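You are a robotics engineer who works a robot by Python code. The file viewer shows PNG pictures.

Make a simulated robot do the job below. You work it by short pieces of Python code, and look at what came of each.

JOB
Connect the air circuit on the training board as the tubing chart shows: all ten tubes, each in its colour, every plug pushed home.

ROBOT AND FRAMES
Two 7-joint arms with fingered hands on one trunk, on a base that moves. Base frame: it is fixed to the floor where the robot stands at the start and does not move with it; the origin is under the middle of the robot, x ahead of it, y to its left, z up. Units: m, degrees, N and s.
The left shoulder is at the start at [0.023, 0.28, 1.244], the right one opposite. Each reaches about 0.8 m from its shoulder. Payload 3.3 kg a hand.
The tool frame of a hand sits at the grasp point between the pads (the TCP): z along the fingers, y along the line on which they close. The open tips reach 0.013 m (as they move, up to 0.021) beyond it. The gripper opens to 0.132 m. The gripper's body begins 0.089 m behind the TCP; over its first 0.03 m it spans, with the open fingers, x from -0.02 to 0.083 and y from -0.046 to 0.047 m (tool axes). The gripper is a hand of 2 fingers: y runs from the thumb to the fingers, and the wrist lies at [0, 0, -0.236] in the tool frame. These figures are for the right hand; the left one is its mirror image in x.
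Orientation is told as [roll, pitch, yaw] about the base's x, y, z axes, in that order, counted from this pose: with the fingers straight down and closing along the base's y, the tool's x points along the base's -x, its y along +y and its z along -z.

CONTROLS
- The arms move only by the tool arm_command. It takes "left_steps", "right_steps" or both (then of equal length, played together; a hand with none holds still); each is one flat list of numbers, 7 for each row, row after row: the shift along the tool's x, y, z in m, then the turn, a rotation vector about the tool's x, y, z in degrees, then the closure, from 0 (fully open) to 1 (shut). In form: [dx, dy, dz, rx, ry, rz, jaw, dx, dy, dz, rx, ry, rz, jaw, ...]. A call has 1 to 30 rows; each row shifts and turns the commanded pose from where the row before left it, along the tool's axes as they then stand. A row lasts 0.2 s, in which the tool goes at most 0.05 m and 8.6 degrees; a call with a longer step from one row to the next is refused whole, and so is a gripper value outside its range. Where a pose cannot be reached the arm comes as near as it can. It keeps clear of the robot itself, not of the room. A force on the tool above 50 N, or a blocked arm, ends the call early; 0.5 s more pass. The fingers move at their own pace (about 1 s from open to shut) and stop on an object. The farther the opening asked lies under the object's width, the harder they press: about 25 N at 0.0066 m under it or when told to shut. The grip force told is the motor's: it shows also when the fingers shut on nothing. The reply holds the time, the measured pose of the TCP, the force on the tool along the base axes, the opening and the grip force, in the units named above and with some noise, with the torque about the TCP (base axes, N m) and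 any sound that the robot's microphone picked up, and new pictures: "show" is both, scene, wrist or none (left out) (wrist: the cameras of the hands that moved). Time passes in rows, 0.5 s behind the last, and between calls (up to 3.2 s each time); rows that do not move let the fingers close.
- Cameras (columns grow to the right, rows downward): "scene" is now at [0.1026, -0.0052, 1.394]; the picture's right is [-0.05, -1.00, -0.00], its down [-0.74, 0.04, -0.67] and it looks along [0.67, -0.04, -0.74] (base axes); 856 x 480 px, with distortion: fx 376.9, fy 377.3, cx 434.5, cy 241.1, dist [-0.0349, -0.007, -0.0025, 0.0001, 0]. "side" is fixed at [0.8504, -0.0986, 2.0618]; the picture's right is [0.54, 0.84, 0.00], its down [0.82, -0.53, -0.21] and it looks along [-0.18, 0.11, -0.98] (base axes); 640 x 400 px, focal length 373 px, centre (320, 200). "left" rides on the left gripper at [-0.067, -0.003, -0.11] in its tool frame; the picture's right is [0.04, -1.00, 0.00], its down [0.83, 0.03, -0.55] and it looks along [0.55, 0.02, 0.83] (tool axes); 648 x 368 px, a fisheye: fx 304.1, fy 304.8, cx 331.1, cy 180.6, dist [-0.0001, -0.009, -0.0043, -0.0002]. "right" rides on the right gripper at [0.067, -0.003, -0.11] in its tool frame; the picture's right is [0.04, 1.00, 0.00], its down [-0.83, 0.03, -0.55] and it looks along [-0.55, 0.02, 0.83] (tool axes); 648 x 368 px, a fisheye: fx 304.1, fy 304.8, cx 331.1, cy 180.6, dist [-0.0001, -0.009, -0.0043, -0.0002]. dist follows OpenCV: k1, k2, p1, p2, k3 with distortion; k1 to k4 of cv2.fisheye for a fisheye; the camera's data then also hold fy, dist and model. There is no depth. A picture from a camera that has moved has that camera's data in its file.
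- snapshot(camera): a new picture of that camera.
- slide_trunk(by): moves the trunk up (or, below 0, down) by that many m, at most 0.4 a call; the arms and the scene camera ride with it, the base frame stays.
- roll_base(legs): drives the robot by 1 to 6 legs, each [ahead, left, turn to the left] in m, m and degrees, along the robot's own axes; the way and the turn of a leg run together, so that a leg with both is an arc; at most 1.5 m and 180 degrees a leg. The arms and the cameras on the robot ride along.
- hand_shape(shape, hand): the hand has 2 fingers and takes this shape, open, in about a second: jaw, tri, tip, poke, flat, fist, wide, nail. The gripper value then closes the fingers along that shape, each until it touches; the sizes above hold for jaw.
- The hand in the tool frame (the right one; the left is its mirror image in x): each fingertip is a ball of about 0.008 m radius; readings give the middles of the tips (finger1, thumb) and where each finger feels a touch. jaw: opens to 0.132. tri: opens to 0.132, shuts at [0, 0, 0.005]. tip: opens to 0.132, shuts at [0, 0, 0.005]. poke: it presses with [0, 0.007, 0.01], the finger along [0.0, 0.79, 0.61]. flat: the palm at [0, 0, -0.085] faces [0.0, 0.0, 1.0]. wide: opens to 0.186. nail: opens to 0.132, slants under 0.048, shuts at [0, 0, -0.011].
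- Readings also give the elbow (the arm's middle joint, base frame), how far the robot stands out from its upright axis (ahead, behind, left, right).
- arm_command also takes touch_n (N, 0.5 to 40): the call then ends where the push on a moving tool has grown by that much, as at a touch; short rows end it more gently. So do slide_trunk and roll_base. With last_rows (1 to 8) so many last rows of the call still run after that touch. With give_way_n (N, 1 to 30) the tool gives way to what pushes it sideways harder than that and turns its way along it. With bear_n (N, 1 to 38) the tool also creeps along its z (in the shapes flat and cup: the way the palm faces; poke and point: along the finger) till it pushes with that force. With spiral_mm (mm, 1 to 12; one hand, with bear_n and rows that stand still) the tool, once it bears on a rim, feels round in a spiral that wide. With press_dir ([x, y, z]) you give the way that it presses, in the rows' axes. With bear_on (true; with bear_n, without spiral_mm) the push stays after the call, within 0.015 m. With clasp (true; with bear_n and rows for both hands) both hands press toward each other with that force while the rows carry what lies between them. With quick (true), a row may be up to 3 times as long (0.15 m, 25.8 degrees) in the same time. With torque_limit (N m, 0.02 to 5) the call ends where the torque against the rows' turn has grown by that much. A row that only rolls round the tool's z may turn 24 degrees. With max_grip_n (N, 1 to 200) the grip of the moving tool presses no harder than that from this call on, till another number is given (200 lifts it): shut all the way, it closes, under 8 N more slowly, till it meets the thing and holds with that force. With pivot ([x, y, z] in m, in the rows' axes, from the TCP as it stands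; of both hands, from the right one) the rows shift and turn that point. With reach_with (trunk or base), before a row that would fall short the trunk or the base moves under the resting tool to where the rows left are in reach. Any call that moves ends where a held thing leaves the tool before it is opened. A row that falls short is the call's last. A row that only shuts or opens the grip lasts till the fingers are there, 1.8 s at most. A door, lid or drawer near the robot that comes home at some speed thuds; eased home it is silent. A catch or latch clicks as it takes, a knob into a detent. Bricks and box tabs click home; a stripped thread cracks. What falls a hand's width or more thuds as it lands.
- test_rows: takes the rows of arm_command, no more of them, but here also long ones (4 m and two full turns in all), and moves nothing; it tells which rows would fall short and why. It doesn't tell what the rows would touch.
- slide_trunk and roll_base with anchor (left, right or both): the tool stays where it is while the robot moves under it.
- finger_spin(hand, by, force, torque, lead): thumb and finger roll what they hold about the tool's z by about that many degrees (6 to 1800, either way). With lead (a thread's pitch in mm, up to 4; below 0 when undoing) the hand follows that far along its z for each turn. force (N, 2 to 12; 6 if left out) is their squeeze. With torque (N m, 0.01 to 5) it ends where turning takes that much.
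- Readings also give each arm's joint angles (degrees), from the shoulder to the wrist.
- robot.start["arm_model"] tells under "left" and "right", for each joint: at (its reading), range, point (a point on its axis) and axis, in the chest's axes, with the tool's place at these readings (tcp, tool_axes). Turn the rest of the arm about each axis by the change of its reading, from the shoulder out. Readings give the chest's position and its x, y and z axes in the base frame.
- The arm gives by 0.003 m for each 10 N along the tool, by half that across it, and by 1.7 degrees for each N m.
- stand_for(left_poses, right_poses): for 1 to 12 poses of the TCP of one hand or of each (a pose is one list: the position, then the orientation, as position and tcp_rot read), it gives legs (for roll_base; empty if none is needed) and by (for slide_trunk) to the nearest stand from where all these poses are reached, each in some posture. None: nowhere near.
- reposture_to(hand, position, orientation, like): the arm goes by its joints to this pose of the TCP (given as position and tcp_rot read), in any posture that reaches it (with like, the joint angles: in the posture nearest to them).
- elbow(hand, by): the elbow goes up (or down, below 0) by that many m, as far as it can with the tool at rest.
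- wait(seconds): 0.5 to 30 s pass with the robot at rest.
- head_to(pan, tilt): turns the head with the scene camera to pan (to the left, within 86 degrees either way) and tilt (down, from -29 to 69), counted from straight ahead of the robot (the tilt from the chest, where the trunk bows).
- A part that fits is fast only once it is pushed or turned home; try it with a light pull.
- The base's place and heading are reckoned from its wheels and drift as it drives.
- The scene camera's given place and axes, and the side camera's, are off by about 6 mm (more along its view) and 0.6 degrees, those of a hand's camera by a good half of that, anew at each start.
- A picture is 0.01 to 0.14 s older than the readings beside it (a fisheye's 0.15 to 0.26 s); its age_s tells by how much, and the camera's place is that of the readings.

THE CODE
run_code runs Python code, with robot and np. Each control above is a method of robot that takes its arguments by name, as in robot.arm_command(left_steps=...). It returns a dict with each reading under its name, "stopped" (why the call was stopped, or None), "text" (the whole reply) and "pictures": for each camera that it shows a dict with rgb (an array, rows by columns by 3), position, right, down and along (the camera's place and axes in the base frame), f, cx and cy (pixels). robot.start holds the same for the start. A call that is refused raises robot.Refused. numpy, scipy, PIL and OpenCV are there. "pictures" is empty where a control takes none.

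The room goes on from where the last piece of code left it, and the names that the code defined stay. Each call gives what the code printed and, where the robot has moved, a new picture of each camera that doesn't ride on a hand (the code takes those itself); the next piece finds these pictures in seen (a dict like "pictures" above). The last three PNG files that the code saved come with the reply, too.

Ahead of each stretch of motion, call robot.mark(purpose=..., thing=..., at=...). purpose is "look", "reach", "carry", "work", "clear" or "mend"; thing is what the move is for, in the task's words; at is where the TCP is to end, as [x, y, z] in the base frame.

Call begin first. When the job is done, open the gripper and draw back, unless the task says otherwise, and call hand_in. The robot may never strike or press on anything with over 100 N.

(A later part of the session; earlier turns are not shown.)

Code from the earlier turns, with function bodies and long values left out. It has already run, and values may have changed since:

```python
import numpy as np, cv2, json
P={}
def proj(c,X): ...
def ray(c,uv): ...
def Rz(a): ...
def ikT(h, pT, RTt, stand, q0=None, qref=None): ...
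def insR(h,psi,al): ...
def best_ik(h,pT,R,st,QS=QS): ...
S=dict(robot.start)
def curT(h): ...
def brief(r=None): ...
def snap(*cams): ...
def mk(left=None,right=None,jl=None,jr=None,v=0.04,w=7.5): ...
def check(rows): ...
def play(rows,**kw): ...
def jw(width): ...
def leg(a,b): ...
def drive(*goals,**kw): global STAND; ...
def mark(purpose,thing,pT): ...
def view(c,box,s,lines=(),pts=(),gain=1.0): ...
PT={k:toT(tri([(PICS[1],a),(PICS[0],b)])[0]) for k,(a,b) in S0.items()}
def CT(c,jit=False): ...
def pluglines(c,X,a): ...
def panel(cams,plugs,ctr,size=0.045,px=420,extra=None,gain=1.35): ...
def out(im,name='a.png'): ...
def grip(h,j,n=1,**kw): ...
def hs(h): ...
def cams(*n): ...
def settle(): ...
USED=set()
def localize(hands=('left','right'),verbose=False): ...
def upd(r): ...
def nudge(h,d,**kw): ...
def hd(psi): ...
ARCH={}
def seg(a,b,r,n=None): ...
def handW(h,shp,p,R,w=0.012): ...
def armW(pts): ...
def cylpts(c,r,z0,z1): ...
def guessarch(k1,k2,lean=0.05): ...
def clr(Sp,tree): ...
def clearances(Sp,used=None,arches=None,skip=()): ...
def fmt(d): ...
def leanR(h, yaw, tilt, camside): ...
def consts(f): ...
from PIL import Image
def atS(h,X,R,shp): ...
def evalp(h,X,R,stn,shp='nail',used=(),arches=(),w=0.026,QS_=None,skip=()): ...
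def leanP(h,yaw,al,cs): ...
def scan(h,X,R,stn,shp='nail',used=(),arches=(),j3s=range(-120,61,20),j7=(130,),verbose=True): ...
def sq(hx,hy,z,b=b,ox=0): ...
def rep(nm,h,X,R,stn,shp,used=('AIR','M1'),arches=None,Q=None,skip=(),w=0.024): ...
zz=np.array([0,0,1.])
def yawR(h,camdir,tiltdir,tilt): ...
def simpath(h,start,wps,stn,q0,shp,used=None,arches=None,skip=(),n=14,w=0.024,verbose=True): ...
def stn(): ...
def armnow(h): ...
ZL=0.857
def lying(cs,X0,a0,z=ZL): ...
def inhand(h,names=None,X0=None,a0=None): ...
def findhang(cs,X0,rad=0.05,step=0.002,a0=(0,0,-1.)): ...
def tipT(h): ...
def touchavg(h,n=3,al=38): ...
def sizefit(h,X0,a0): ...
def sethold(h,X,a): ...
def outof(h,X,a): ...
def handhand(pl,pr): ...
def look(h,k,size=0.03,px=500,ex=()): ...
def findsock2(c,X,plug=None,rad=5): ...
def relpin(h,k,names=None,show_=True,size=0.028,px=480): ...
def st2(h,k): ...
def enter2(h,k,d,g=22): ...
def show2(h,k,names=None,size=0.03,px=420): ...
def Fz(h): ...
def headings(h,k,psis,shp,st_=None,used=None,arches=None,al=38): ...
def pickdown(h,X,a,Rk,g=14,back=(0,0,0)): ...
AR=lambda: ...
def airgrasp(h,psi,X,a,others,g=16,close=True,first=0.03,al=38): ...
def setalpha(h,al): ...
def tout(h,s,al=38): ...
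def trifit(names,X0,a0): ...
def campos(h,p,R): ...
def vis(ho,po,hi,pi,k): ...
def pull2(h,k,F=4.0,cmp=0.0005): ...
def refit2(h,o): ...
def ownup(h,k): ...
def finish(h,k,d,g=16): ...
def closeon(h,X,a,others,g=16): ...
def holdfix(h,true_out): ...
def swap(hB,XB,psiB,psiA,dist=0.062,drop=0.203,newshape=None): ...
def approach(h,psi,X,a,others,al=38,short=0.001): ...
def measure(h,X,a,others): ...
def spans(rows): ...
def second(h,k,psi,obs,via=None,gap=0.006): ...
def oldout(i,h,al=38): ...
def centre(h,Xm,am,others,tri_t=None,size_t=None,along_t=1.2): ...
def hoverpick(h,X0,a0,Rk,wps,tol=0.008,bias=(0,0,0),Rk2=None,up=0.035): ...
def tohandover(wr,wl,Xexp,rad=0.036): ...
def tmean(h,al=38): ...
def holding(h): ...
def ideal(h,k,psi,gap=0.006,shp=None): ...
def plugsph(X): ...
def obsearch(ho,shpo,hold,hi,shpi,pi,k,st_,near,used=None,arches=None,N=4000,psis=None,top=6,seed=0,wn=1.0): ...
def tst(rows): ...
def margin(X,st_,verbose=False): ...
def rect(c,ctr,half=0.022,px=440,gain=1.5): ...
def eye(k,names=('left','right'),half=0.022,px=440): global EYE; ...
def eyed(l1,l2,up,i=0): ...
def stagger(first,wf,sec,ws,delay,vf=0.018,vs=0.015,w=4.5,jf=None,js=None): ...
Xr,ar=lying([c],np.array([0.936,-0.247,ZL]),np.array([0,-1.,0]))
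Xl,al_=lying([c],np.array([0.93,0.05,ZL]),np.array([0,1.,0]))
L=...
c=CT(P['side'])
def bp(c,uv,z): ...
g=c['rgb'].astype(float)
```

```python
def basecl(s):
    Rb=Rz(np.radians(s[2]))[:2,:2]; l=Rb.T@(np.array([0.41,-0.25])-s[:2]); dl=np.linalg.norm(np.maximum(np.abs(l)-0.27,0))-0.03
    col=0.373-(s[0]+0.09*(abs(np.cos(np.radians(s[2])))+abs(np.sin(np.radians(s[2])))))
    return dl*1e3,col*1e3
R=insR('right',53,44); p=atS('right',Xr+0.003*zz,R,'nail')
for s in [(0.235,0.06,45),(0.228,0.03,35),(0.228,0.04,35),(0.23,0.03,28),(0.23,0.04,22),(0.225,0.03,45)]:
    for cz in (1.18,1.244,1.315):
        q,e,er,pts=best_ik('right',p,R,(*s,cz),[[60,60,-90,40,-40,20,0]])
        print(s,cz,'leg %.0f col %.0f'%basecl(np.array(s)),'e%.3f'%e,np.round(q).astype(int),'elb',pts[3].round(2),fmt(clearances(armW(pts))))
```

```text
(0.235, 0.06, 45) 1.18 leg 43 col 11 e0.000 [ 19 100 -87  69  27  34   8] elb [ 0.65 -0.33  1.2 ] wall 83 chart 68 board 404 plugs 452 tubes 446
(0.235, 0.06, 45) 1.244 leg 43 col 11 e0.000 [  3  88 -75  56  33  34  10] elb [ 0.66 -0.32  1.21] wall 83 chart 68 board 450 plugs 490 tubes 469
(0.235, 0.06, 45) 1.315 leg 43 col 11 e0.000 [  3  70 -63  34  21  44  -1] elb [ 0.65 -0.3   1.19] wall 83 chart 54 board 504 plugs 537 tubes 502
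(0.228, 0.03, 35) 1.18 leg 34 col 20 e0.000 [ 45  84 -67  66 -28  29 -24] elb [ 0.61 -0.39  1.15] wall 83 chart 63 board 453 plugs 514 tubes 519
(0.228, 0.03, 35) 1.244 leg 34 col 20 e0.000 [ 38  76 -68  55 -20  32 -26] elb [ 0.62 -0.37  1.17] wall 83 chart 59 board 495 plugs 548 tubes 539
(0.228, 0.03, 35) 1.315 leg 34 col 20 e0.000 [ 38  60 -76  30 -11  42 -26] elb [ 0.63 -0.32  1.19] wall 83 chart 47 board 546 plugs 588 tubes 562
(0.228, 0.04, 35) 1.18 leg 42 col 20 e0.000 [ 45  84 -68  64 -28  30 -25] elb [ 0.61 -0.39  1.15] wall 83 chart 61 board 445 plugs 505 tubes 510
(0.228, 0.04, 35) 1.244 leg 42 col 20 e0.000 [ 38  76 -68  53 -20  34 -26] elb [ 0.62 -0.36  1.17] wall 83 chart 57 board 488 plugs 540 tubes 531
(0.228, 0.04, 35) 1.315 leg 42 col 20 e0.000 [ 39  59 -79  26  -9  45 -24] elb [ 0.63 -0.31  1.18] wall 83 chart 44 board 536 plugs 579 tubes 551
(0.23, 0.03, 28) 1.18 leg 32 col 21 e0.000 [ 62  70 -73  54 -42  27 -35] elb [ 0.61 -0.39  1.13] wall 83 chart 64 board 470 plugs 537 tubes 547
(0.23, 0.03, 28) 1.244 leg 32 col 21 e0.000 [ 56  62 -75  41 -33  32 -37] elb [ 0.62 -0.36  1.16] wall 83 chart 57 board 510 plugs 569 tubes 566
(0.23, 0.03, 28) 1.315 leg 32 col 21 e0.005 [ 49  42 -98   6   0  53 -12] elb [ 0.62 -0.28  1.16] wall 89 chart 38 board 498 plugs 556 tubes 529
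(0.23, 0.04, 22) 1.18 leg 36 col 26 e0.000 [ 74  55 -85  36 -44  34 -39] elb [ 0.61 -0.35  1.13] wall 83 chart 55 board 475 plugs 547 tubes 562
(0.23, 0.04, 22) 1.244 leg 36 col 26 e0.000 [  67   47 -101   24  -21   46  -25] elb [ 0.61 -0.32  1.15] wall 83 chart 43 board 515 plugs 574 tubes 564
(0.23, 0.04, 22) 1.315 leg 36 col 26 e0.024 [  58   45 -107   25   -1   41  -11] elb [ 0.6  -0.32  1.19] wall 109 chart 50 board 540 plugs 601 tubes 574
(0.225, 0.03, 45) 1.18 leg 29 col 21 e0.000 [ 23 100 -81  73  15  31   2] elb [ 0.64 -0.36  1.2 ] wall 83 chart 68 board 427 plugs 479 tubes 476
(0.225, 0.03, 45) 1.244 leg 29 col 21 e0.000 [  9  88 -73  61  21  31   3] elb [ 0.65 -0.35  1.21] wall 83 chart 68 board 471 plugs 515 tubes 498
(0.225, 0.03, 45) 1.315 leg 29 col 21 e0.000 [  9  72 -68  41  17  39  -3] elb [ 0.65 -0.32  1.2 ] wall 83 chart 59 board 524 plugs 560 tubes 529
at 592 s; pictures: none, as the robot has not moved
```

```python
def bp(c,uv,z):
    rr=ray(c,np.array(uv,float)); rr=rr[1] if isinstance(rr,tuple) else rr; rr=np.array(rr).ravel(); return c['position']+rr*(z-c['position'][2])/rr[2]
g=c['rgb'].astype(float)
for x in (130,150,170,190,205):
    col=g[335:400,x]; dk=col.sum(1); i=np.argmin(dk); print(x,335+i,bp(c,(x,335+i),0.0).round(3),bp(c,(x,335+i),0.1).round(3),dk[max(i-3,0):i+5].astype(int))
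Xr=np.array([0.935,-0.2445,ZL])
for psi in (46,51,56):
    for al in (38,42,46,50):
        R=insR('right',psi,al); p=atS('right',Xr+0.003*zz,R,'nail'); Hs=handW('right','nail',p,R,0.028)
        print(psi,al,fmt(clearances(Hs)),'cam',campos('right',p,R).round(3),'low %.3f'%(Hs[:,2]-Hs[:,3]).min())
out(view(c,(120,320,260,400),7,[proj(c,np.array([[0.985,-0.9,0],[0.985,0,0]])),proj(c,np.array([[0.985,-0.9,0.851],[0.985,0,0.851]]))]))
```

```text
130 383 [ 0.986 -1.014  0.   ] [ 0.979 -0.961  0.1  ] [244 230 191 149 224 333 347 343]
150 375 [ 0.986 -0.908  0.   ] [ 0.979 -0.86   0.1  ] [257 232 182 143 188 320 332 341]
170 367 [ 0.986 -0.801  0.   ] [ 0.979 -0.758  0.1  ] [235 222 169 116 144 301 327 339]
190 360 [ 0.991 -0.694  0.   ] [ 0.984 -0.657  0.1  ] [221 207 178 152 307 321 317 322]
205 354 [ 0.99  -0.613  0.   ] [ 0.984 -0.579  0.1  ] [218 210 187 157 308 336 325 321]
46 38 wall 13 chart 64 board 449 plugs 591 tubes 581 cam [ 0.857 -0.328  0.897] low 0.852
46 42 wall 14 chart 64 board 450 plugs 592 tubes 582 cam [ 0.856 -0.329  0.889] low 0.852
46 46 wall 15 chart 65 board 451 plugs 593 tubes 583 cam [ 0.854 -0.33   0.881] low 0.852
46 50 wall 16 chart 66 board 451 plugs 593 tubes 584 cam [ 0.854 -0.331  0.872] low 0.852
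51 38 wall 8 chart 68 board 453 plugs 595 tubes 585 cam [ 0.865 -0.334  0.897] low 0.852
51 42 wall 9 chart 69 board 454 plugs 596 tubes 586 cam [ 0.863 -0.336  0.889] low 0.852
51 46 wall 10 chart 70 board 455 plugs 596 tubes 587 cam [ 0.862 -0.337  0.881] low 0.852
51 50 wall 11 chart 70 board 456 plugs 597 tubes 588 cam [ 0.862 -0.338  0.872] low 0.852
56 38 wall 3 chart 72 board 458 plugs 599 tubes 589 cam [ 0.873 -0.34   0.897] low 0.852
56 42 wall 4 chart 73 board 459 plugs 600 tubes 590 cam [ 0.872 -0.342  0.889] low 0.852
56 46 wall 5 chart 73 board 460 plugs 600 tubes 592 cam [ 0.871 -0.343  0.881] low 0.852
56 50 wall 6 chart 73 board 461 plugs 601 tubes 593 cam [ 0.87  -0.344  0.872] low 0.852
at 592 s; pictures: a.png
```

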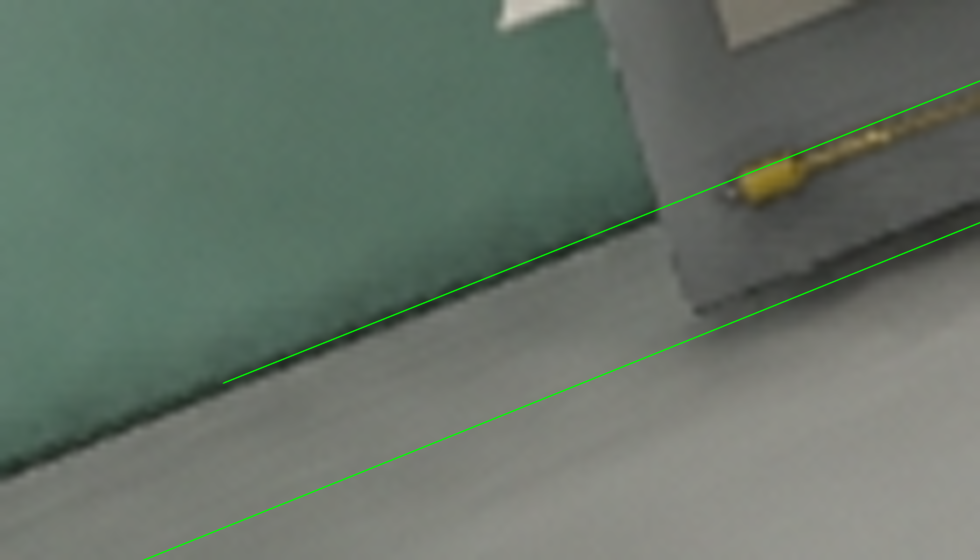

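```python
U=list(USED); A_=AR()
for st_ in (stn(),(0.08,0.29,15,1.315)):
    print('STAND',np.round(st_,2))
    headings('left','MAyr',[-15,0,15],'jaw',st_); headings('right','REy',[45,70,90],'nail',st_,used=U+['MAyr'],arches=A_+[guessarch('MAyr','REy',0.0)])
    U2=U+['MAyr','REy']; A2=A_+[guessarch('MAyr','REy',0.02)]
    headings('left','MAb',[-15,0,15],'jaw',st_,U2,A2); headings('right','M3',[45,60,75,90],'nail',st_,U2+['MAb'],A2)
    U3=U2+['MAb','M3']; A3=A2+[guessarch('MAb','M3',0.0)]
    headings('left','M4',[0,15,30],'jaw',st_,U3,A3); headings('right','M4',[45,60,75,90],'nail',st_,U3,A3)
    headings('left','REb',[-30,-15,0,15],'jaw',st_,U3,A3); headings('right','REb',[20,35,50,70,90],'nail',st_,U3,A3)
```

```text
STAND [0.12 0.29 6.19 1.31]
left MAyr -15 e0.000 [ 55  21 -79 102 -53 -60  26] | H board 20 plugs 15 tubes 19 | A tubes 107 chart 397
left MAyr 0 e0.000 [ 66   9 -92  95 -72 -62  69] | H board 20 plugs 23 tubes 27 | A tubes 134 chart 379
left MAyr 15 e0.000 [  80   -8 -112   85  -79  -46  107] | H board 20 plugs 26 tubes 32 | A tubes 161 chart 356
right REy 45 e0.000 [ 52  21 -76  92 -40 -44  -5] | H board 20 plugs 15 tubes 8 | A tubes 112 chart 244
right REy 70 e0.000 [ 58  23 -78  83 -44 -17 -26] | H board 20 plugs 9 tubes 8 | A tubes 118 chart 199
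right REy 90 e0.000 [ 66  19 -84  67 -49   5 -43] | H board 20 plugs 9 tubes 8 | A tubes 120 chart 158
left MAb -15 e0.000 [ 51  37 -77 112 -47 -56  19] | H board 20 plugs 23 tubes 8 | A tubes 84 chart 456
left MAb 0 e0.000 [ 66  24 -94 109 -68 -62  66] | H board 20 plugs 27 tubes 19 | A tubes 100 chart 435
left MAb 15 e0.000 [  85    4 -119  102  -77  -48  114] | H board 20 plugs 22 tubes 20 | A tubes 117 chart 409
right M3 45 e0.000 [ 44 -11 -81  77 -29 -64 -10] | H board 20 plugs 18 tubes 27 | A tubes 154 chart 345
right M3 60 e0.000 [ 47  -8 -79  77 -37 -51 -17] | H board 20 plugs 25 tubes 32 | A tubes 135 chart 328
right M3 75 e0.000 [ 52  -6 -79  73 -43 -35 -24] | H board 20 plugs 28 tubes 37 | A tubes 112 chart 303
right M3 90 e0.000 [ 58  -7 -82  65 -47 -18 -33] | H board 20 plugs 15 tubes 41 | A tubes 81 chart 283
left M4 0 e0.000 [  87  -10 -131  118  -82  -53  133] | H board 20 plugs 7 tubes 11 | A tubes 135 chart 462
left M4 15 e0.000 [  89  -21 -133  111  -84  -39  151] | H board 20 plugs 15 tubes 19 | A tubes 143 chart 441
left M4 30 e0.004 [  90  -23 -131  102  -84  -27  156] | H board 20 plugs 20 tubes 25 | A tubes 143 chart 413
right M4 45 e0.000 [ 45  -2 -82  89 -37 -65  -1] | H board 20 plugs 22 tubes 27 | A tubes 140 chart 330
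right M4 60 e0.000 [ 47   2 -79  89 -41 -51 -11] | H board 20 plugs 27 tubes 32 | A tubes 142 chart 314
right M4 75 e0.000 [ 52   4 -80  85 -45 -36 -20] | H board 20 plugs 32 tubes 37 | A tubes 121 chart 290
right M4 90 e0.000 [ 58   3 -83  78 -48 -19 -30] | H board 20 plugs 24 tubes 28 | A tubes 92 chart 269
left REb -30 e0.000 [ 52   9 -79  94 -46 -57   8] | H board 19 plugs 21 tubes 26 | A tubes 75 chart 360
left REb -15 e0.000 [ 48   2 -75  90 -50 -72  19] | H board 19 plugs 25 tubes 30 | A tubes 91 chart 356
left REb 0 e0.000 [ 42  -4 -72  85 -41 -85  19] | H board 19 plugs 29 tubes 34 | A tubes 107 chart 346
left REb 15 e0.000 [ 42 -11 -73  76 -32 -93  22] | H board 17 plugs 25 tubes 30 | A tubes 120 chart 332
right REb 20 e0.000 [ 46  12 -74  97 -51 -73  25] | H board 14 plugs 24 tubes 29 | A tubes 148 chart 292
right REb 35 e0.000 [ 49  19 -78 101 -43 -60   9] | H board 13 plugs 19 tubes 25 | A tubes 148 chart 284
right REb 50 e0.000 [ 50  24 -76 100 -41 -45  -6] | H board 14 plugs 15 tubes 20 | A tubes 145 chart 270
right REb 70 e0.000 [ 54  26 -78  93 -44 -24 -22] | H board 19 plugs 4 tubes 8 | A tubes 138 chart 234
right REb 90 e0.000 [ 62  23 -83  81 -49  -3 -39] | H board 20 plugs -8 tubes -4 | A tubes 128 chart 193
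STAND [ 0.08  0.29 15.    1.32]
left MAyr -15 e0.000 [ 57  10 -77  82 -44 -50   6] | H board 20 plugs 15 tubes 19 | A tubes 107 chart 397
left MAyr 0 e0.000 [ 55   3 -75  79 -47 -63  20] | H board 20 plugs 23 tubes 27 | A tubes 125 chart 379
left MAyr 15 e0.000 [ 52  -5 -70  71 -46 -76  25] | H board 20 plugs 26 tubes 32 | A tubes 136 chart 356
right REy 45 e0.000 [ 52  30 -74  94 -39 -43  -2] | H board 20 plugs 15 tubes 8 | A tubes 112 chart 244
right REy 70 e0.000 [ 57  33 -76  85 -42 -17 -24] | H board 20 plugs 9 tubes 8 | A tubes 118 chart 199
right REy 90 e0.000 [ 64  29 -81  70 -48   5 -42] | H board 20 plugs 9 tubes 8 | A tubes 120 chart 158
left MAb -15 e0.000 [ 56  23 -76  93 -44 -46   6] | H board 20 plugs 23 tubes 8 | A tubes 84 chart 456
left MAb 0 e0.000 [ 56  17 -77  91 -51 -59  25] | H board 20 plugs 27 tubes 19 | A tubes 100 chart 435
left MAb 15 e0.000 [ 50   8 -66  85 -59 -74  34] | H board 20 plugs 22 tubes 20 | A tubes 115 chart 409
right M3 45 e0.000 [ 49  -4 -79  78 -36 -62   2] | H board 20 plugs 18 tubes 27 | A tubes 151 chart 335
right M3 60 e0.000 [ 51   0 -78  80 -39 -49  -9] | H board 20 plugs 25 tubes 32 | A tubes 134 chart 325
right M3 75 e0.000 [ 54   3 -78  77 -42 -34 -19] | H board 20 plugs 28 tubes 37 | A tubes 112 chart 305
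right M3 90 e0.000 [ 59   2 -81  69 -46 -18 -30] | H board 20 plugs 15 tubes 41 | A tubes 81 chart 284
left M4 0 e0.000 [ 65   8 -96 103 -73 -64  70] | H board 20 plugs 7 tubes 11 | A tubes 134 chart 462
left M4 15 e0.000 [  81  -11 -117   95  -80  -47  114] | H board 20 plugs 15 tubes 19 | A tubes 143 chart 441
left M4 30 e0.000 [  83  -22 -121   83  -84  -36  129] | H board 20 plugs 20 tubes 25 | A tubes 150 chart 414
right M4 45 e0.000 [ 49   5 -80  90 -41 -64   9] | H board 20 plugs 22 tubes 27 | A tubes 140 chart 321
right M4 60 e0.000 [ 50  10 -78  91 -41 -50  -5] | H board 20 plugs 27 tubes 32 | A tubes 142 chart 315
right M4 75 e0.000 [ 53  12 -78  88 -44 -35 -17] | H board 20 plugs 32 tubes 37 | A tubes 121 chart 291
right M4 90 e0.000 [ 58  12 -80  81 -46 -19 -28] | H board 20 plugs 24 tubes 28 | A tubes 92 chart 269
left REb -30 e0.000 [ 54  -2 -77  74 -41 -46  -8] | H board 19 plugs 21 tubes 26 | A tubes 84 chart 360
left REb -15 e0.000 [ 52  -7 -77  73 -38 -60   1] | H board 19 plugs 25 tubes 30 | A tubes 101 chart 356
left REb 0 e0.000 [ 49 -13 -77  67 -32 -71   7] | H board 19 plugs 29 tubes 34 | A tubes 121 chart 346
left REb 15 e0.000 [ 47 -21 -77  58 -17 -80   5] | H board 17 plugs 25 tubes 30 | A tubes 147 chart 332
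right REb 20 e0.000 [ 46  19 -71  99 -56 -73  33] | H board 14 plugs 24 tubes 29 | A tubes 148 chart 292
right REb 35 e0.000 [ 50  27 -77 103 -43 -59  14] | H board 13 plugs 19 tubes 25 | A tubes 148 chart 284
right REb 50 e0.000 [ 49  32 -75 102 -39 -45  -3] | H board 14 plugs 15 tubes 20 | A tubes 145 chart 270
right REb 70 e0.000 [ 53  35 -75  96 -42 -24 -20] | H board 19 plugs 4 tubes 8 | A tubes 138 chart 234
right REb 90 e0.000 [ 60  33 -80  83 -47  -3 -37] | H board 20 plugs -8 tubes -4 | A tubes 128 chart 193
at 592 s; pictures: none, as the robot has not moved
```

```python
def arcpath(a,g,n=9):
    l=leg(a,g); th=np.radians(l[2]); o=[]
    for f in np.linspace(0,1,n):
        t=th*f
        if abs(th)<1e-6: d=np.array(l[:2])*f
        else: d=np.array([[np.sin(t),-(1-np.cos(t))],[1-np.cos(t),np.sin(t)]])@np.array(l[:2])/th
        d=Rz(np.radians(a[2]))[:2,:2]@d; o.append((a[0]+d[0],a[1]+d[1],a[2]+l[2]*f))
    return o
def ride(pose,s0,s1,dz=0):
    Rr_=Rz(np.radians(s1[2]-s0[2])); return np.r_[s1[:2],dz]+Rr_@(pose[0]-np.r_[s0[:2],0]),Rr_@pose[1]
S0=stn(); SY=(0.228,0.035,30); SB=(0.10,0.29,9)
trav=ride((np.array([0.885,-0.372,1.04]),insR('right',50,38)),SY,S0); print('travel',trav[0])
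lw=ride((np.array([0.505,0.278,1.008]),insR('left',-12,38)),SB,S0); print('left wait',lw[0])
qr=ikT('right',*trav,S0,q0=[70,65,-90,60,-40,20,0]); print(np.round(qr[0]),qr[1])
ql=ikT('left',*lw,S0,q0=[90,0,-100,100,-70,-40,80]); print(np.round(ql[0]),ql[1])
for s in arcpath(S0[:3],SY):
    pr_=ride(trav,S0,s); pl_=ride(lw,S0,s); arm=np.array([ride((x,np.eye(3)),S0,s)[0] for x in qr[3]])
    print(np.round(s,3),'leg %.0f col %.0f'%basecl(np.array(s)),'| R',pr_[0].round(3),fmt(clearances(handW('right','nail',*pr_,0.028))),'| A chart %.0f'%(clearances(armW(arm))['chart']*1e3),'| L',fmt(clearances(handW('left','jaw',*pl_,0.022))))
pl_=ride(lw,S0,SY,-0.07); print('left low',pl_[0],fmt(clearances(handW('left','jaw',*pl_,0.022))))
Rk=insR('right',54,40); Xk=atS('right',Xr+0.003*zz,Rk,'nail'); st1=ride(trav,S0,SY,-0.07)
q=simpath('right',st1,[(np.array([0.915,-0.29,0.92]),Rk),(Xk+0.035*zz,Rk),(Xk,Rk)],(*SY,1.245),qr[0],'nail',n=6,w=0.028)
print('lift')
wlift=[(np.array([0.925,-0.27,0.92]),insR('right',52,38)),(np.array([0.90,-0.32,1.0]),insR('right',42,33)),(np.array([0.875,-0.345,1.085]),insR('right',28,27))]
q=simpath('right',(Xk,Rk),wlift,(*SY,1.245),q,'nail',n=6,w=0.012)
```

```text
travel [ 0.5529 -0.3431  1.04  ]
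left wait [0.5201 0.2627 1.008 ]
[ 74.  86. -79.  49. -61.  34. -49.] 7.103452989662959e-13
[  93.  -17. -105.   91.  -72.  -36.   87.] 1.249000902703301e-16
[0.116 0.295 6.186] leg 273 col 158 | R [ 0.553 -0.343  1.04 ] wall 416 chart 232 board 552 plugs 619 tubes 627 | A chart 382 | L wall 449 chart 224 board 101 plugs 97 tubes 114
[0.124 0.26  9.163] leg 249 col 146 | R [ 0.593 -0.354  1.04 ] wall 373 chart 205 board 564 plugs 632 tubes 632 | A chart 354 | L wall 441 chart 212 board 99 plugs 100 tubes 111
[ 0.134  0.226 12.14 ] leg 223 col 132 | R [ 0.634 -0.363  1.04 ] wall 330 chart 179 board 574 plugs 643 tubes 638 | A chart 327 | L wall 432 chart 200 board 99 plugs 105 tubes 110
[ 0.145  0.192 15.116] leg 196 col 117 | R [ 0.676 -0.37   1.04 ] wall 287 chart 156 board 582 plugs 654 tubes 644 | A chart 300 | L wall 423 chart 188 board 99 plugs 111 tubes 110
[ 0.159  0.159 18.093] leg 167 col 101 | R [ 0.717 -0.375  1.04 ] wall 243 chart 136 board 589 plugs 666 tubes 651 | A chart 275 | L wall 412 chart 176 board 100 plugs 116 tubes 110
[ 0.173  0.127 21.07 ] leg 137 col 83 | R [ 0.759 -0.377  1.04 ] wall 198 chart 118 board 593 plugs 677 tubes 658 | A chart 251 | L wall 401 chart 164 board 104 plugs 123 tubes 111
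[ 0.19   0.095 24.047] leg 105 col 64 | R [ 0.801 -0.378  1.04 ] wall 152 chart 106 board 596 plugs 689 tubes 665 | A chart 229 | L wall 388 chart 153 board 110 plugs 131 tubes 112
[ 0.208  0.065 27.023] leg 72 col 44 | R [ 0.843 -0.376  1.04 ] wall 107 chart 101 board 599 plugs 702 tubes 673 | A chart 212 | L wall 375 chart 141 board 117 plugs 139 tubes 113
[ 0.228  0.035 30.   ] leg 38 col 22 | R [ 0.885 -0.372  1.04 ] wall 62 chart 101 board 603 plugs 714 tubes 681 | A chart 200 | L wall 361 chart 129 board 123 plugs 148 tubes 115
left low [0.6104 0.1689 0.938 ] wall 361 chart 94 board 65 plugs 100 tubes 115
[ 0.885 -0.372  0.97 ] e0.000 [ 66  85 -69  47 -64  33 -52] | H wall 62 chart 108 board 585 plugs 700 tubes 679 | A wall 132 chart 181 board 503 plugs 560 tubes 556
[ 0.896 -0.339  0.95 ] e0.000 [ 56  83 -62  51 -58  32 -47] | H wall 49 chart 90 board 553 plugs 673 tubes 653 | A wall 119 chart 149 board 503 plugs 560 tubes 556
[ 0.909 -0.306  0.93 ] e0.000 [ 54  78 -60  50 -55  30 -47] | H wall 36 chart 84 board 522 plugs 648 tubes 629 | A wall 104 chart 118 board 503 plugs 560 tubes 556
[ 0.923 -0.271  0.911] e0.000 [ 55  73 -61  48 -53  27 -47] | H wall 20 chart 77 board 490 plugs 621 tubes 603 | A wall 89 chart 84 board 503 plugs 560 tubes 556
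[ 0.938 -0.239  0.89 ] e0.000 [ 58  66 -64  43 -51  25 -46] | H wall 6 chart 71 board 461 plugs 599 tubes 581 | A wall 74 chart 56 board 503 plugs 560 tubes 556
[ 0.938 -0.238  0.852] e0.000 [ 57  62 -72  36 -43  31 -44] | H wall 5 chart 71 board 456 plugs 598 tubes 588 | A wall 74 chart 47 board 503 plugs 560 tubes 555
lift
[ 0.938 -0.238  0.852] e0.000 [ 57  62 -74  37 -41  32 -42] | H wall 10 chart 75 board 461 plugs 602 tubes 592 | A wall 74 chart 47 board 503 plugs 560 tubes 555
[ 0.93  -0.259  0.899] e0.000 [ 58  71 -67  48 -49  26 -42] | H wall 19 chart 77 board 482 plugs 617 tubes 598 | A wall 83 chart 69 board 503 plugs 560 tubes 556
[ 0.918 -0.285  0.944] e0.000 [ 58  78 -59  56 -58  20 -40] | H wall 32 chart 66 board 509 plugs 636 tubes 610 | A wall 96 chart 85 board 503 plugs 560 tubes 556
[ 0.904 -0.314  0.987] e0.000 [ 57  84 -49  63 -67  13 -34] | H wall 51 chart 62 board 538 plugs 657 tubes 626 | A wall 114 chart 110 board 503 plugs 560 tubes 556
[ 0.89  -0.333  1.035] e0.000 [ 62  86 -42  67 -80   4 -25] | H wall 71 chart 52 board 562 plugs 673 tubes 635 | A wall 130 chart 138 board 503 plugs 560 tubes 556
[ 0.875 -0.345  1.085] e0.000 [  4 109  -6  80 -62  22   0] | H wall 92 chart 53 board 586 plugs 689 tubes 642 | A wall 143 chart 173 board 503 plugs 560 tubes 556
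at 592 s; pictures: none, as the robot has not moved
```

```python
trav=ride((np.array([0.888,-0.345,1.0]),insR('right',50,38)),SY,S0); print('travel',trav[0])
pr,Rr=curT('right')
wr=[(pr-0.016*hd(76)+0.012*zz,Rr),(np.array([0.553,0.385,0.985]),insR('right',70,38)),(np.array([0.56,0.18,1.01]),insR('right',52,36)),(np.array([0.58,-0.08,1.0]),insR('right',36,36)),trav]
wl=[(np.array([0.505,0.39,1.025]),insR('left',-16,40)),lw]
simpath('right',curT('right'),wr,stn(),S['right_joint angles'],'nail',list(USED),AR(),skip=('MArr',),n=10,w=0.024)
simpath('left',curT('left'),wl,stn(),S['left_joint angles'],'jaw',list(USED),AR(),n=4,w=0.022)
rows=stagger('right',wr,'left',wl,7,vf=0.035,vs=0.02,w=6,jf=jw(0.028)); check(rows); spans(rows)
```

```text
travel [ 0.5665 -0.3196  1.    ]
[0.572 0.462 0.909] e0.000 [  72   -9 -100   47  -35    1  -16] | H wall 352 chart 216 board 21 plugs 10 tubes -2 | A wall 385 chart 227 board 144 plugs 133 tubes 74
[0.554 0.4   0.976] e0.000 [ 72  10 -84  82 -50 -18  -8] | H wall 373 chart 223 board 89 plugs 72 tubes 45 | A wall 403 chart 257 board 205 plugs 203 tubes 143
[0.554 0.322 0.999] e0.000 [ 69  24 -76 100 -58 -26   2] | H wall 380 chart 185 board 110 plugs 99 tubes 57 | A wall 419 chart 275 board 236 plugs 244 tubes 196
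[0.558 0.226 1.009] e0.000 [ 66  39 -70 113 -63 -26   9] | H wall 384 chart 168 board 113 plugs 127 tubes 120 | A wall 434 chart 291 board 275 plugs 294 tubes 256
[0.563 0.135 1.009] e0.000 [ 61  54 -64 119 -63 -23   8] | H wall 385 chart 166 board 150 plugs 184 tubes 190 | A wall 450 chart 297 board 316 plugs 343 tubes 315
[0.572 0.045 1.005] e0.000 [ 52  67 -55 117 -58 -16   0] | H wall 383 chart 159 board 208 plugs 253 tubes 261 | A wall 452 chart 296 board 361 plugs 397 tubes 376
[ 0.579 -0.047  1.   ] e0.000 [ 41  79 -49 110 -50  -7  -9] | H wall 381 chart 154 board 275 plugs 333 tubes 341 | A wall 453 chart 295 board 415 plugs 460 tubes 446
[ 0.579 -0.137  1.   ] e0.000 [ 32  87 -46 100 -41   6 -16] | H wall 385 chart 156 board 352 plugs 417 tubes 426 | A wall 461 chart 300 board 477 plugs 530 tubes 521
[ 0.575 -0.227  1.   ] e0.000 [ 26  91 -45  85 -36  19 -22] | H wall 392 chart 163 board 433 plugs 500 tubes 511 | A wall 472 chart 312 board 489 plugs 557 tubes 579
[ 0.567 -0.32   1.   ] e0.000 [ 36  85 -47  57 -50  31 -41] | H wall 403 chart 194 board 517 plugs 586 tubes 599 | A wall 487 chart 345 board 489 plugs 557 tubes 579
[0.512 0.494 1.007] e0.000 [  83   40 -100  129  -57  -50   51] | H wall 457 chart 369 board 107 plugs 76 tubes 38 | A wall 546 chart 514 board 246 plugs 207 tubes 156
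[0.505 0.417 1.024] e0.000 [  92   15 -103  126  -76  -47   86] | H wall 464 chart 321 board 124 plugs 96 tubes 74 | A wall 520 chart 478 board 267 plugs 235 tubes 196
[0.508 0.34  1.023] e0.000 [  95   -3 -104  113  -78  -41   94] | H wall 462 chart 272 board 127 plugs 113 tubes 120 | A wall 510 chart 437 board 269 plugs 259 tubes 235
[0.52  0.263 1.008] e0.000 [  88  -15 -100   90  -77  -41   83] | H wall 449 chart 224 board 101 plugs 97 tubes 114 | A wall 520 chart 391 board 270 plugs 265 tubes 237
26 rows: every row is in reach
left fingertips at the last pose, as now bent (base frame): [[0.561, 0.127, 1.004], [0.577, 0.161, 1.004]]
right fingertips at the last pose, as now bent (base frame): [[0.486, -0.424, 1.009], [0.492, -0.448, 1.009]]
span [115, 108, 103, 115, 143, 175, 207, 234, 253, 269, 284, 299, 314, 329, 343, 358, 372, 387, 401, 419, 445, 478, 511, 544, 570, 584] min hh 0.047
at 592 s; pictures: scene, side
```

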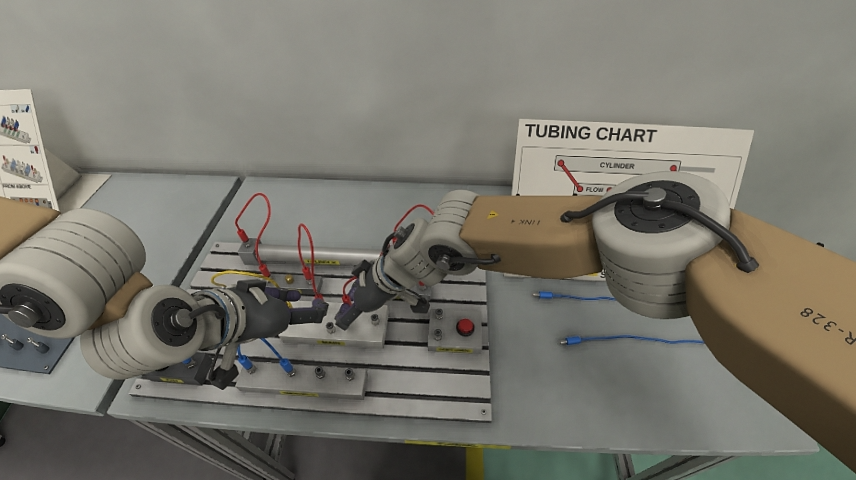

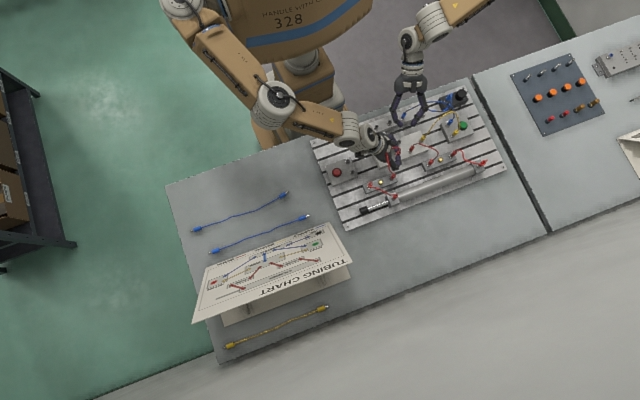

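```python
wr=[(pr-0.016*hd(76)+0.012*zz,Rr),(np.array([0.553,0.385,0.985]),insR('right',70,38)),(np.array([0.575,0.18,1.0]),insR('right',52,34)),(np.array([0.615,-0.08,0.98]),insR('right',36,31)),trav]
simpath('right',curT('right'),wr,stn(),S['right_joint angles'],'nail',list(USED),AR(),skip=('MArr',),n=8,w=0.024)
mark('clear','red plug',wr[1][0]); grip('right',jw(0.022),n=1)
rows=stagger('right',wr,'left',wl,7,vf=0.035,vs=0.02,w=6,jf=jw(0.022)); rows['right'][6:,6]=jw(0.028)
r=check(rows)
if 'every row' in r['text']:
    mark('reach','yellow tube behind the chart',Xr); play(rows); brief(); snap('scene','side','left','right')
```

```text
[0.572 0.462 0.909] e0.000 [  72   -9 -100   47  -35    1  -16] | H wall 352 chart 216 board 21 plugs 10 tubes -2 | A wall 385 chart 227 board 144 plugs 133 tubes 74
[0.553 0.379 0.986] e0.000 [ 72  14 -83  89 -51 -20  -3] | H wall 376 chart 212 board 99 plugs 82 tubes 42 | A wall 409 chart 264 board 216 plugs 216 tubes 160
[0.564 0.264 0.998] e0.000 [ 69  32 -75 106 -60 -26   6] | H wall 375 chart 160 board 101 plugs 103 tubes 87 | A wall 420 chart 274 board 250 plugs 266 tubes 222
[0.581 0.144 0.999] e0.000 [ 65  49 -68 111 -64 -21   6] | H wall 366 chart 145 board 136 plugs 171 tubes 174 | A wall 425 chart 274 board 301 plugs 328 tubes 291
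[0.603 0.027 0.987] e0.000 [ 58  62 -61 104 -62 -14  -4] | H wall 350 chart 124 board 209 plugs 260 tubes 265 | A wall 410 chart 256 board 357 plugs 393 tubes 362
[ 0.615 -0.089  0.98 ] e0.000 [ 50  71 -54  92 -58  -4 -17] | H wall 345 chart 114 board 300 plugs 365 tubes 369 | A wall 408 chart 250 board 430 plugs 475 tubes 453
[ 0.601 -0.204  0.986] e0.000 [ 41  81 -48  79 -51  11 -28] | H wall 364 chart 132 board 407 plugs 475 tubes 482 | A wall 436 chart 275 board 489 plugs 557 tubes 564
[ 0.567 -0.32   1.   ] e0.000 [ 37  85 -49  57 -50  31 -41] | H wall 403 chart 194 board 517 plugs 586 tubes 599 | A wall 487 chart 345 board 489 plugs 557 tubes 579
26 rows: every row is in reach
left fingertips at the last pose, as now bent (base frame): [[0.561, 0.127, 1.004], [0.578, 0.161, 1.005]]
right fingertips at the last pose, as now bent (base frame): [[0.484, -0.418, 1.006], [0.494, -0.456, 1.006]]
t 600.0 stopped: None
left T [0.5196 0.2625 1.0078] z [ 0.59 -0.15 -0.79] F [-0.4, 0.7, 0.1] w 0.0217 g 0.1 q [  92  -16 -106   94  -72  -37   88]
right T [ 0.5667 -0.3191  0.9962] z [ 0.55  0.28 -0.79] F [0.2, 0.0, -0.4] w 0.0261 g 0.0 q [  90   88 -113   65  -37   32  -30]
at 600 s; pictures: scene, side
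```

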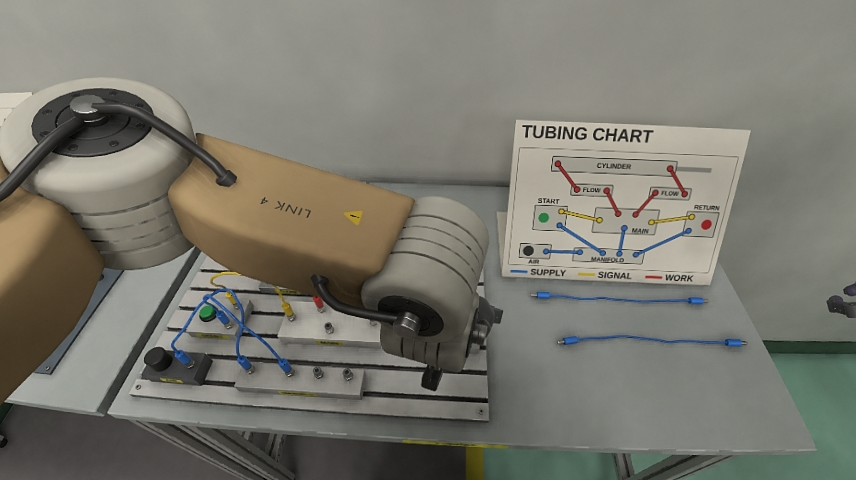

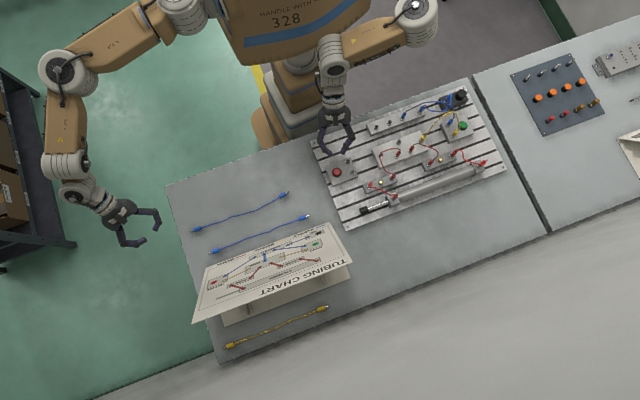

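```python
SY=(0.225,0.035,30)
mark('reach','yellow tube behind the chart',Xr)
r=drive(SY); snap('scene','side','left','right'); D=localize(hands=None); brief(); print(stn())
cr=CT(P['right']); X,a=lying([cr],Xr,np.array([0,-1.,0])); print(X,a)
out(view(cr,(0,0,648,368),1.6,pluglines(cr,X,a)+[proj(cr,np.array([[0.976,v_,0.851] for v_ in np.linspace(-0.295,0.2,12)]))])[::-1,::-1].copy())
```

```text
base [ 0.226  0.038 30.286] None
scene inliers 5 of 5 shift [-0.   2.3] -0.24
t 602.8 stopped: None
left T [0.6049 0.1691 1.009 ] z [ 0.6   0.1  -0.79] F [-0.5, 0.3, 0.0] w 0.0217 g 0.0 q [  92  -16 -106   94  -73  -37   88]
right T [ 0.8844 -0.3411  0.9969] z [ 0.39  0.47 -0.79] F [-0.3, 0.2, 0.1] w 0.0261 g 0.0 q [  90   89 -113   65  -37   33  -30]
(np.float64(0.22809312820678115), np.float64(0.03404227822974245), np.float64(30.529568318539027), 1.3168)
[ 0.9345 -0.2425  0.857 ] [-0.0087 -1.      0.0001]
at 603 s; pictures: scene, side, a.png
```

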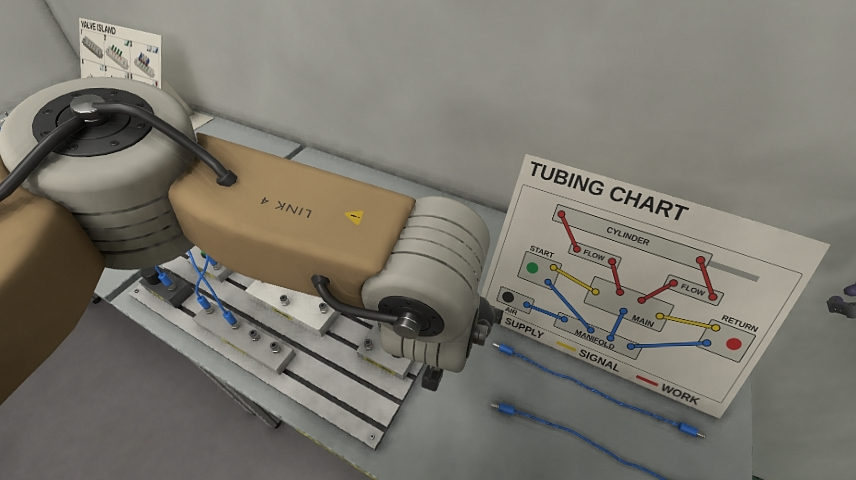

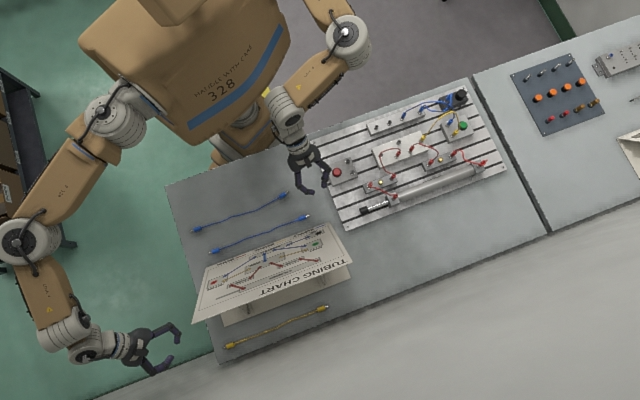

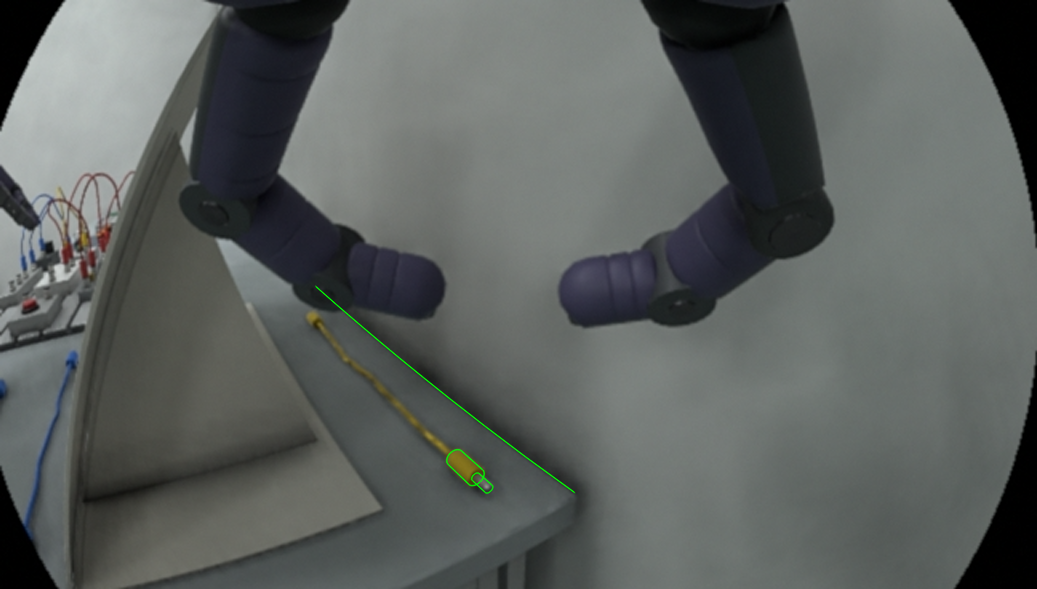

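```python
Xr=X.copy(); Rk=insR('right',54,40); Xk=atS('right',Xr+0.003*zz,Rk,'nail')
mark('reach','yellow tube behind the chart',Xk)
upd(robot.slide_trunk(by=-0.07)); print(S['stopped'],stn())
rows=mk(right=[(np.array([0.912,-0.285,0.905]),insR('right',53,39)),(Xk+0.026*zz-0.008*hd(54)-[0.003,0,0],Rk)],jr=jw(0.028),v=0.014,w=3); r=check(rows)
if 'every row' in r['text']:
    play(rows,touch_n=5); settle(); snap('right','side'); brief()
    cr=CT(P['right']); X,a=lying([cr],Xr,np.array([0,-1.,0])); print(X,a,'tips',tipT('right'))
    out(view(cr,(0,0,648,368),1.6,pluglines(cr,X,a)+[proj(cr,np.array([[0.976,v_,0.851] for v_ in np.linspace(-0.295,0.2,12)]))])[::-1,::-1].copy())
    Image.fromarray(view(CT(P['side']),(160,290,280,390),7,[])).save('b.png')
```

```text
None (np.float64(0.228072969864944), np.float64(0.034140225364740755), np.float64(30.529568318539027), 1.2461)
11 rows: every row is in reach
right fingertips at the last pose, as now bent (base frame): [[0.845, -0.419, 0.886], [0.876, -0.452, 0.886]]
t 610.0 stopped: None
left T [0.6039 0.1702 0.9398] z [ 0.6   0.1  -0.79] F [-0.4, -0.6, 0.7] w 0.0217 g 0.1 q [ 82 -14 -93  92 -84 -47  82]
right T [ 0.931  -0.2422  0.8769] z [ 0.38  0.52 -0.77] F [-0.1, 0.0, -0.3] w 0.0261 g 0.1 q [ 57  71 -74  54 -38  27 -35]
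[ 0.935  -0.2442  0.857 ] [ 0.0024 -1.      0.0003] tips [ 0.927  -0.2481  0.8857]
at 610 s; pictures: scene, side, a.png, b.png
```

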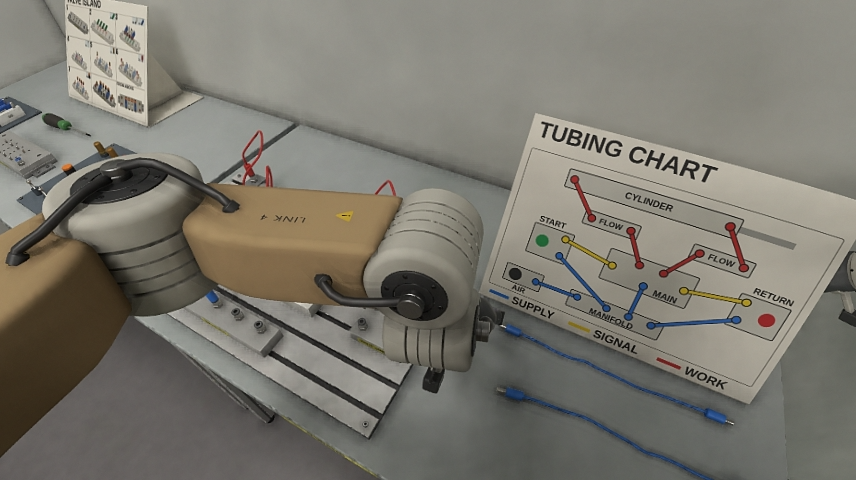

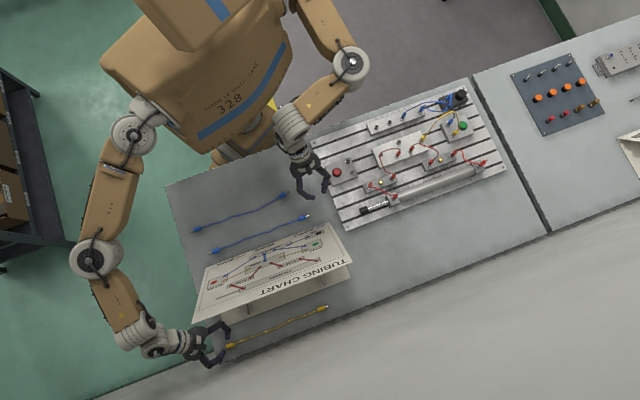

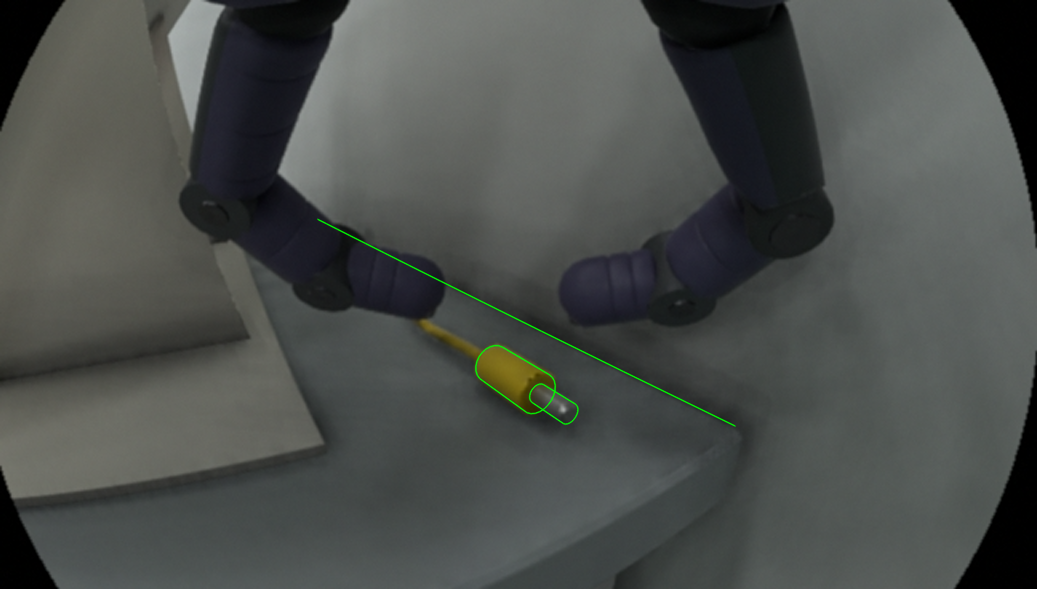

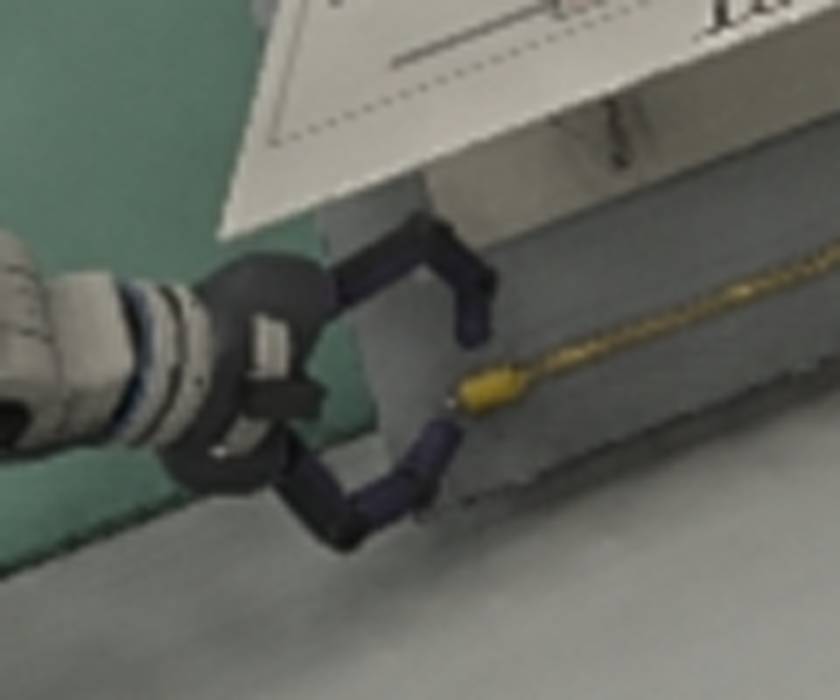

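```python
Xp=np.array([0.934,-0.2436,0.8565]); Xk=atS('right',Xp,Rk,'nail')
mark('reach','yellow plug behind the chart',Xk)
r=play(mk(right=[(Xk+0.016*zz,Rk),(Xk+0.008*zz,Rk)],v=0.006,w=4),touch_n=3.5)
if not r['stopped']: play(mk(right=[(Xk-0.001*zz,Rk)],v=0.002),touch_n=3)
snap('right','side'); hs('right')
X2,a2=lying(cams('right'),Xp,np.array([0,-1.,0]),z=tipT('right')[2]-0.003); d_=X2-tipT('right'); Rn=curT('right')[1]
print(tipT('right'),X2,a2,'plug-tips along heading %.1f side %.1f'%(d_@hd(54)*1e3,d_@Rn[:,1]*1e3))
out(np.hstack([panel(cams('right'),[(X2,a2)],X2,size=0.05,px=450),panel(cams('side'),[],X2,size=0.07,px=450)]))
```

```text
STOP stopped in row 6 (right hand): the force on the tool changed by as much as was asked; the commanded pose now lies on the row's line, as far along as the tool got
right t 613.4 w 0.0268 g 0.2 tips [[-0.0003, 0.0224, -0.0116], [0.0003, -0.0226, -0.0114]] touch [None, [0.005, -0.0167, -0.0031]] F [0.3, 0.4, 0.8] T [ 0.9367 -0.2368  0.8502]
[ 0.9324 -0.2429  0.859 ] [ 0.9367 -0.2411  0.856 ] [ 0.0011 -1.     -0.0001] plug-tips along heading 4.0 side -2.4
at 613 s; pictures: scene, side, a.png
```

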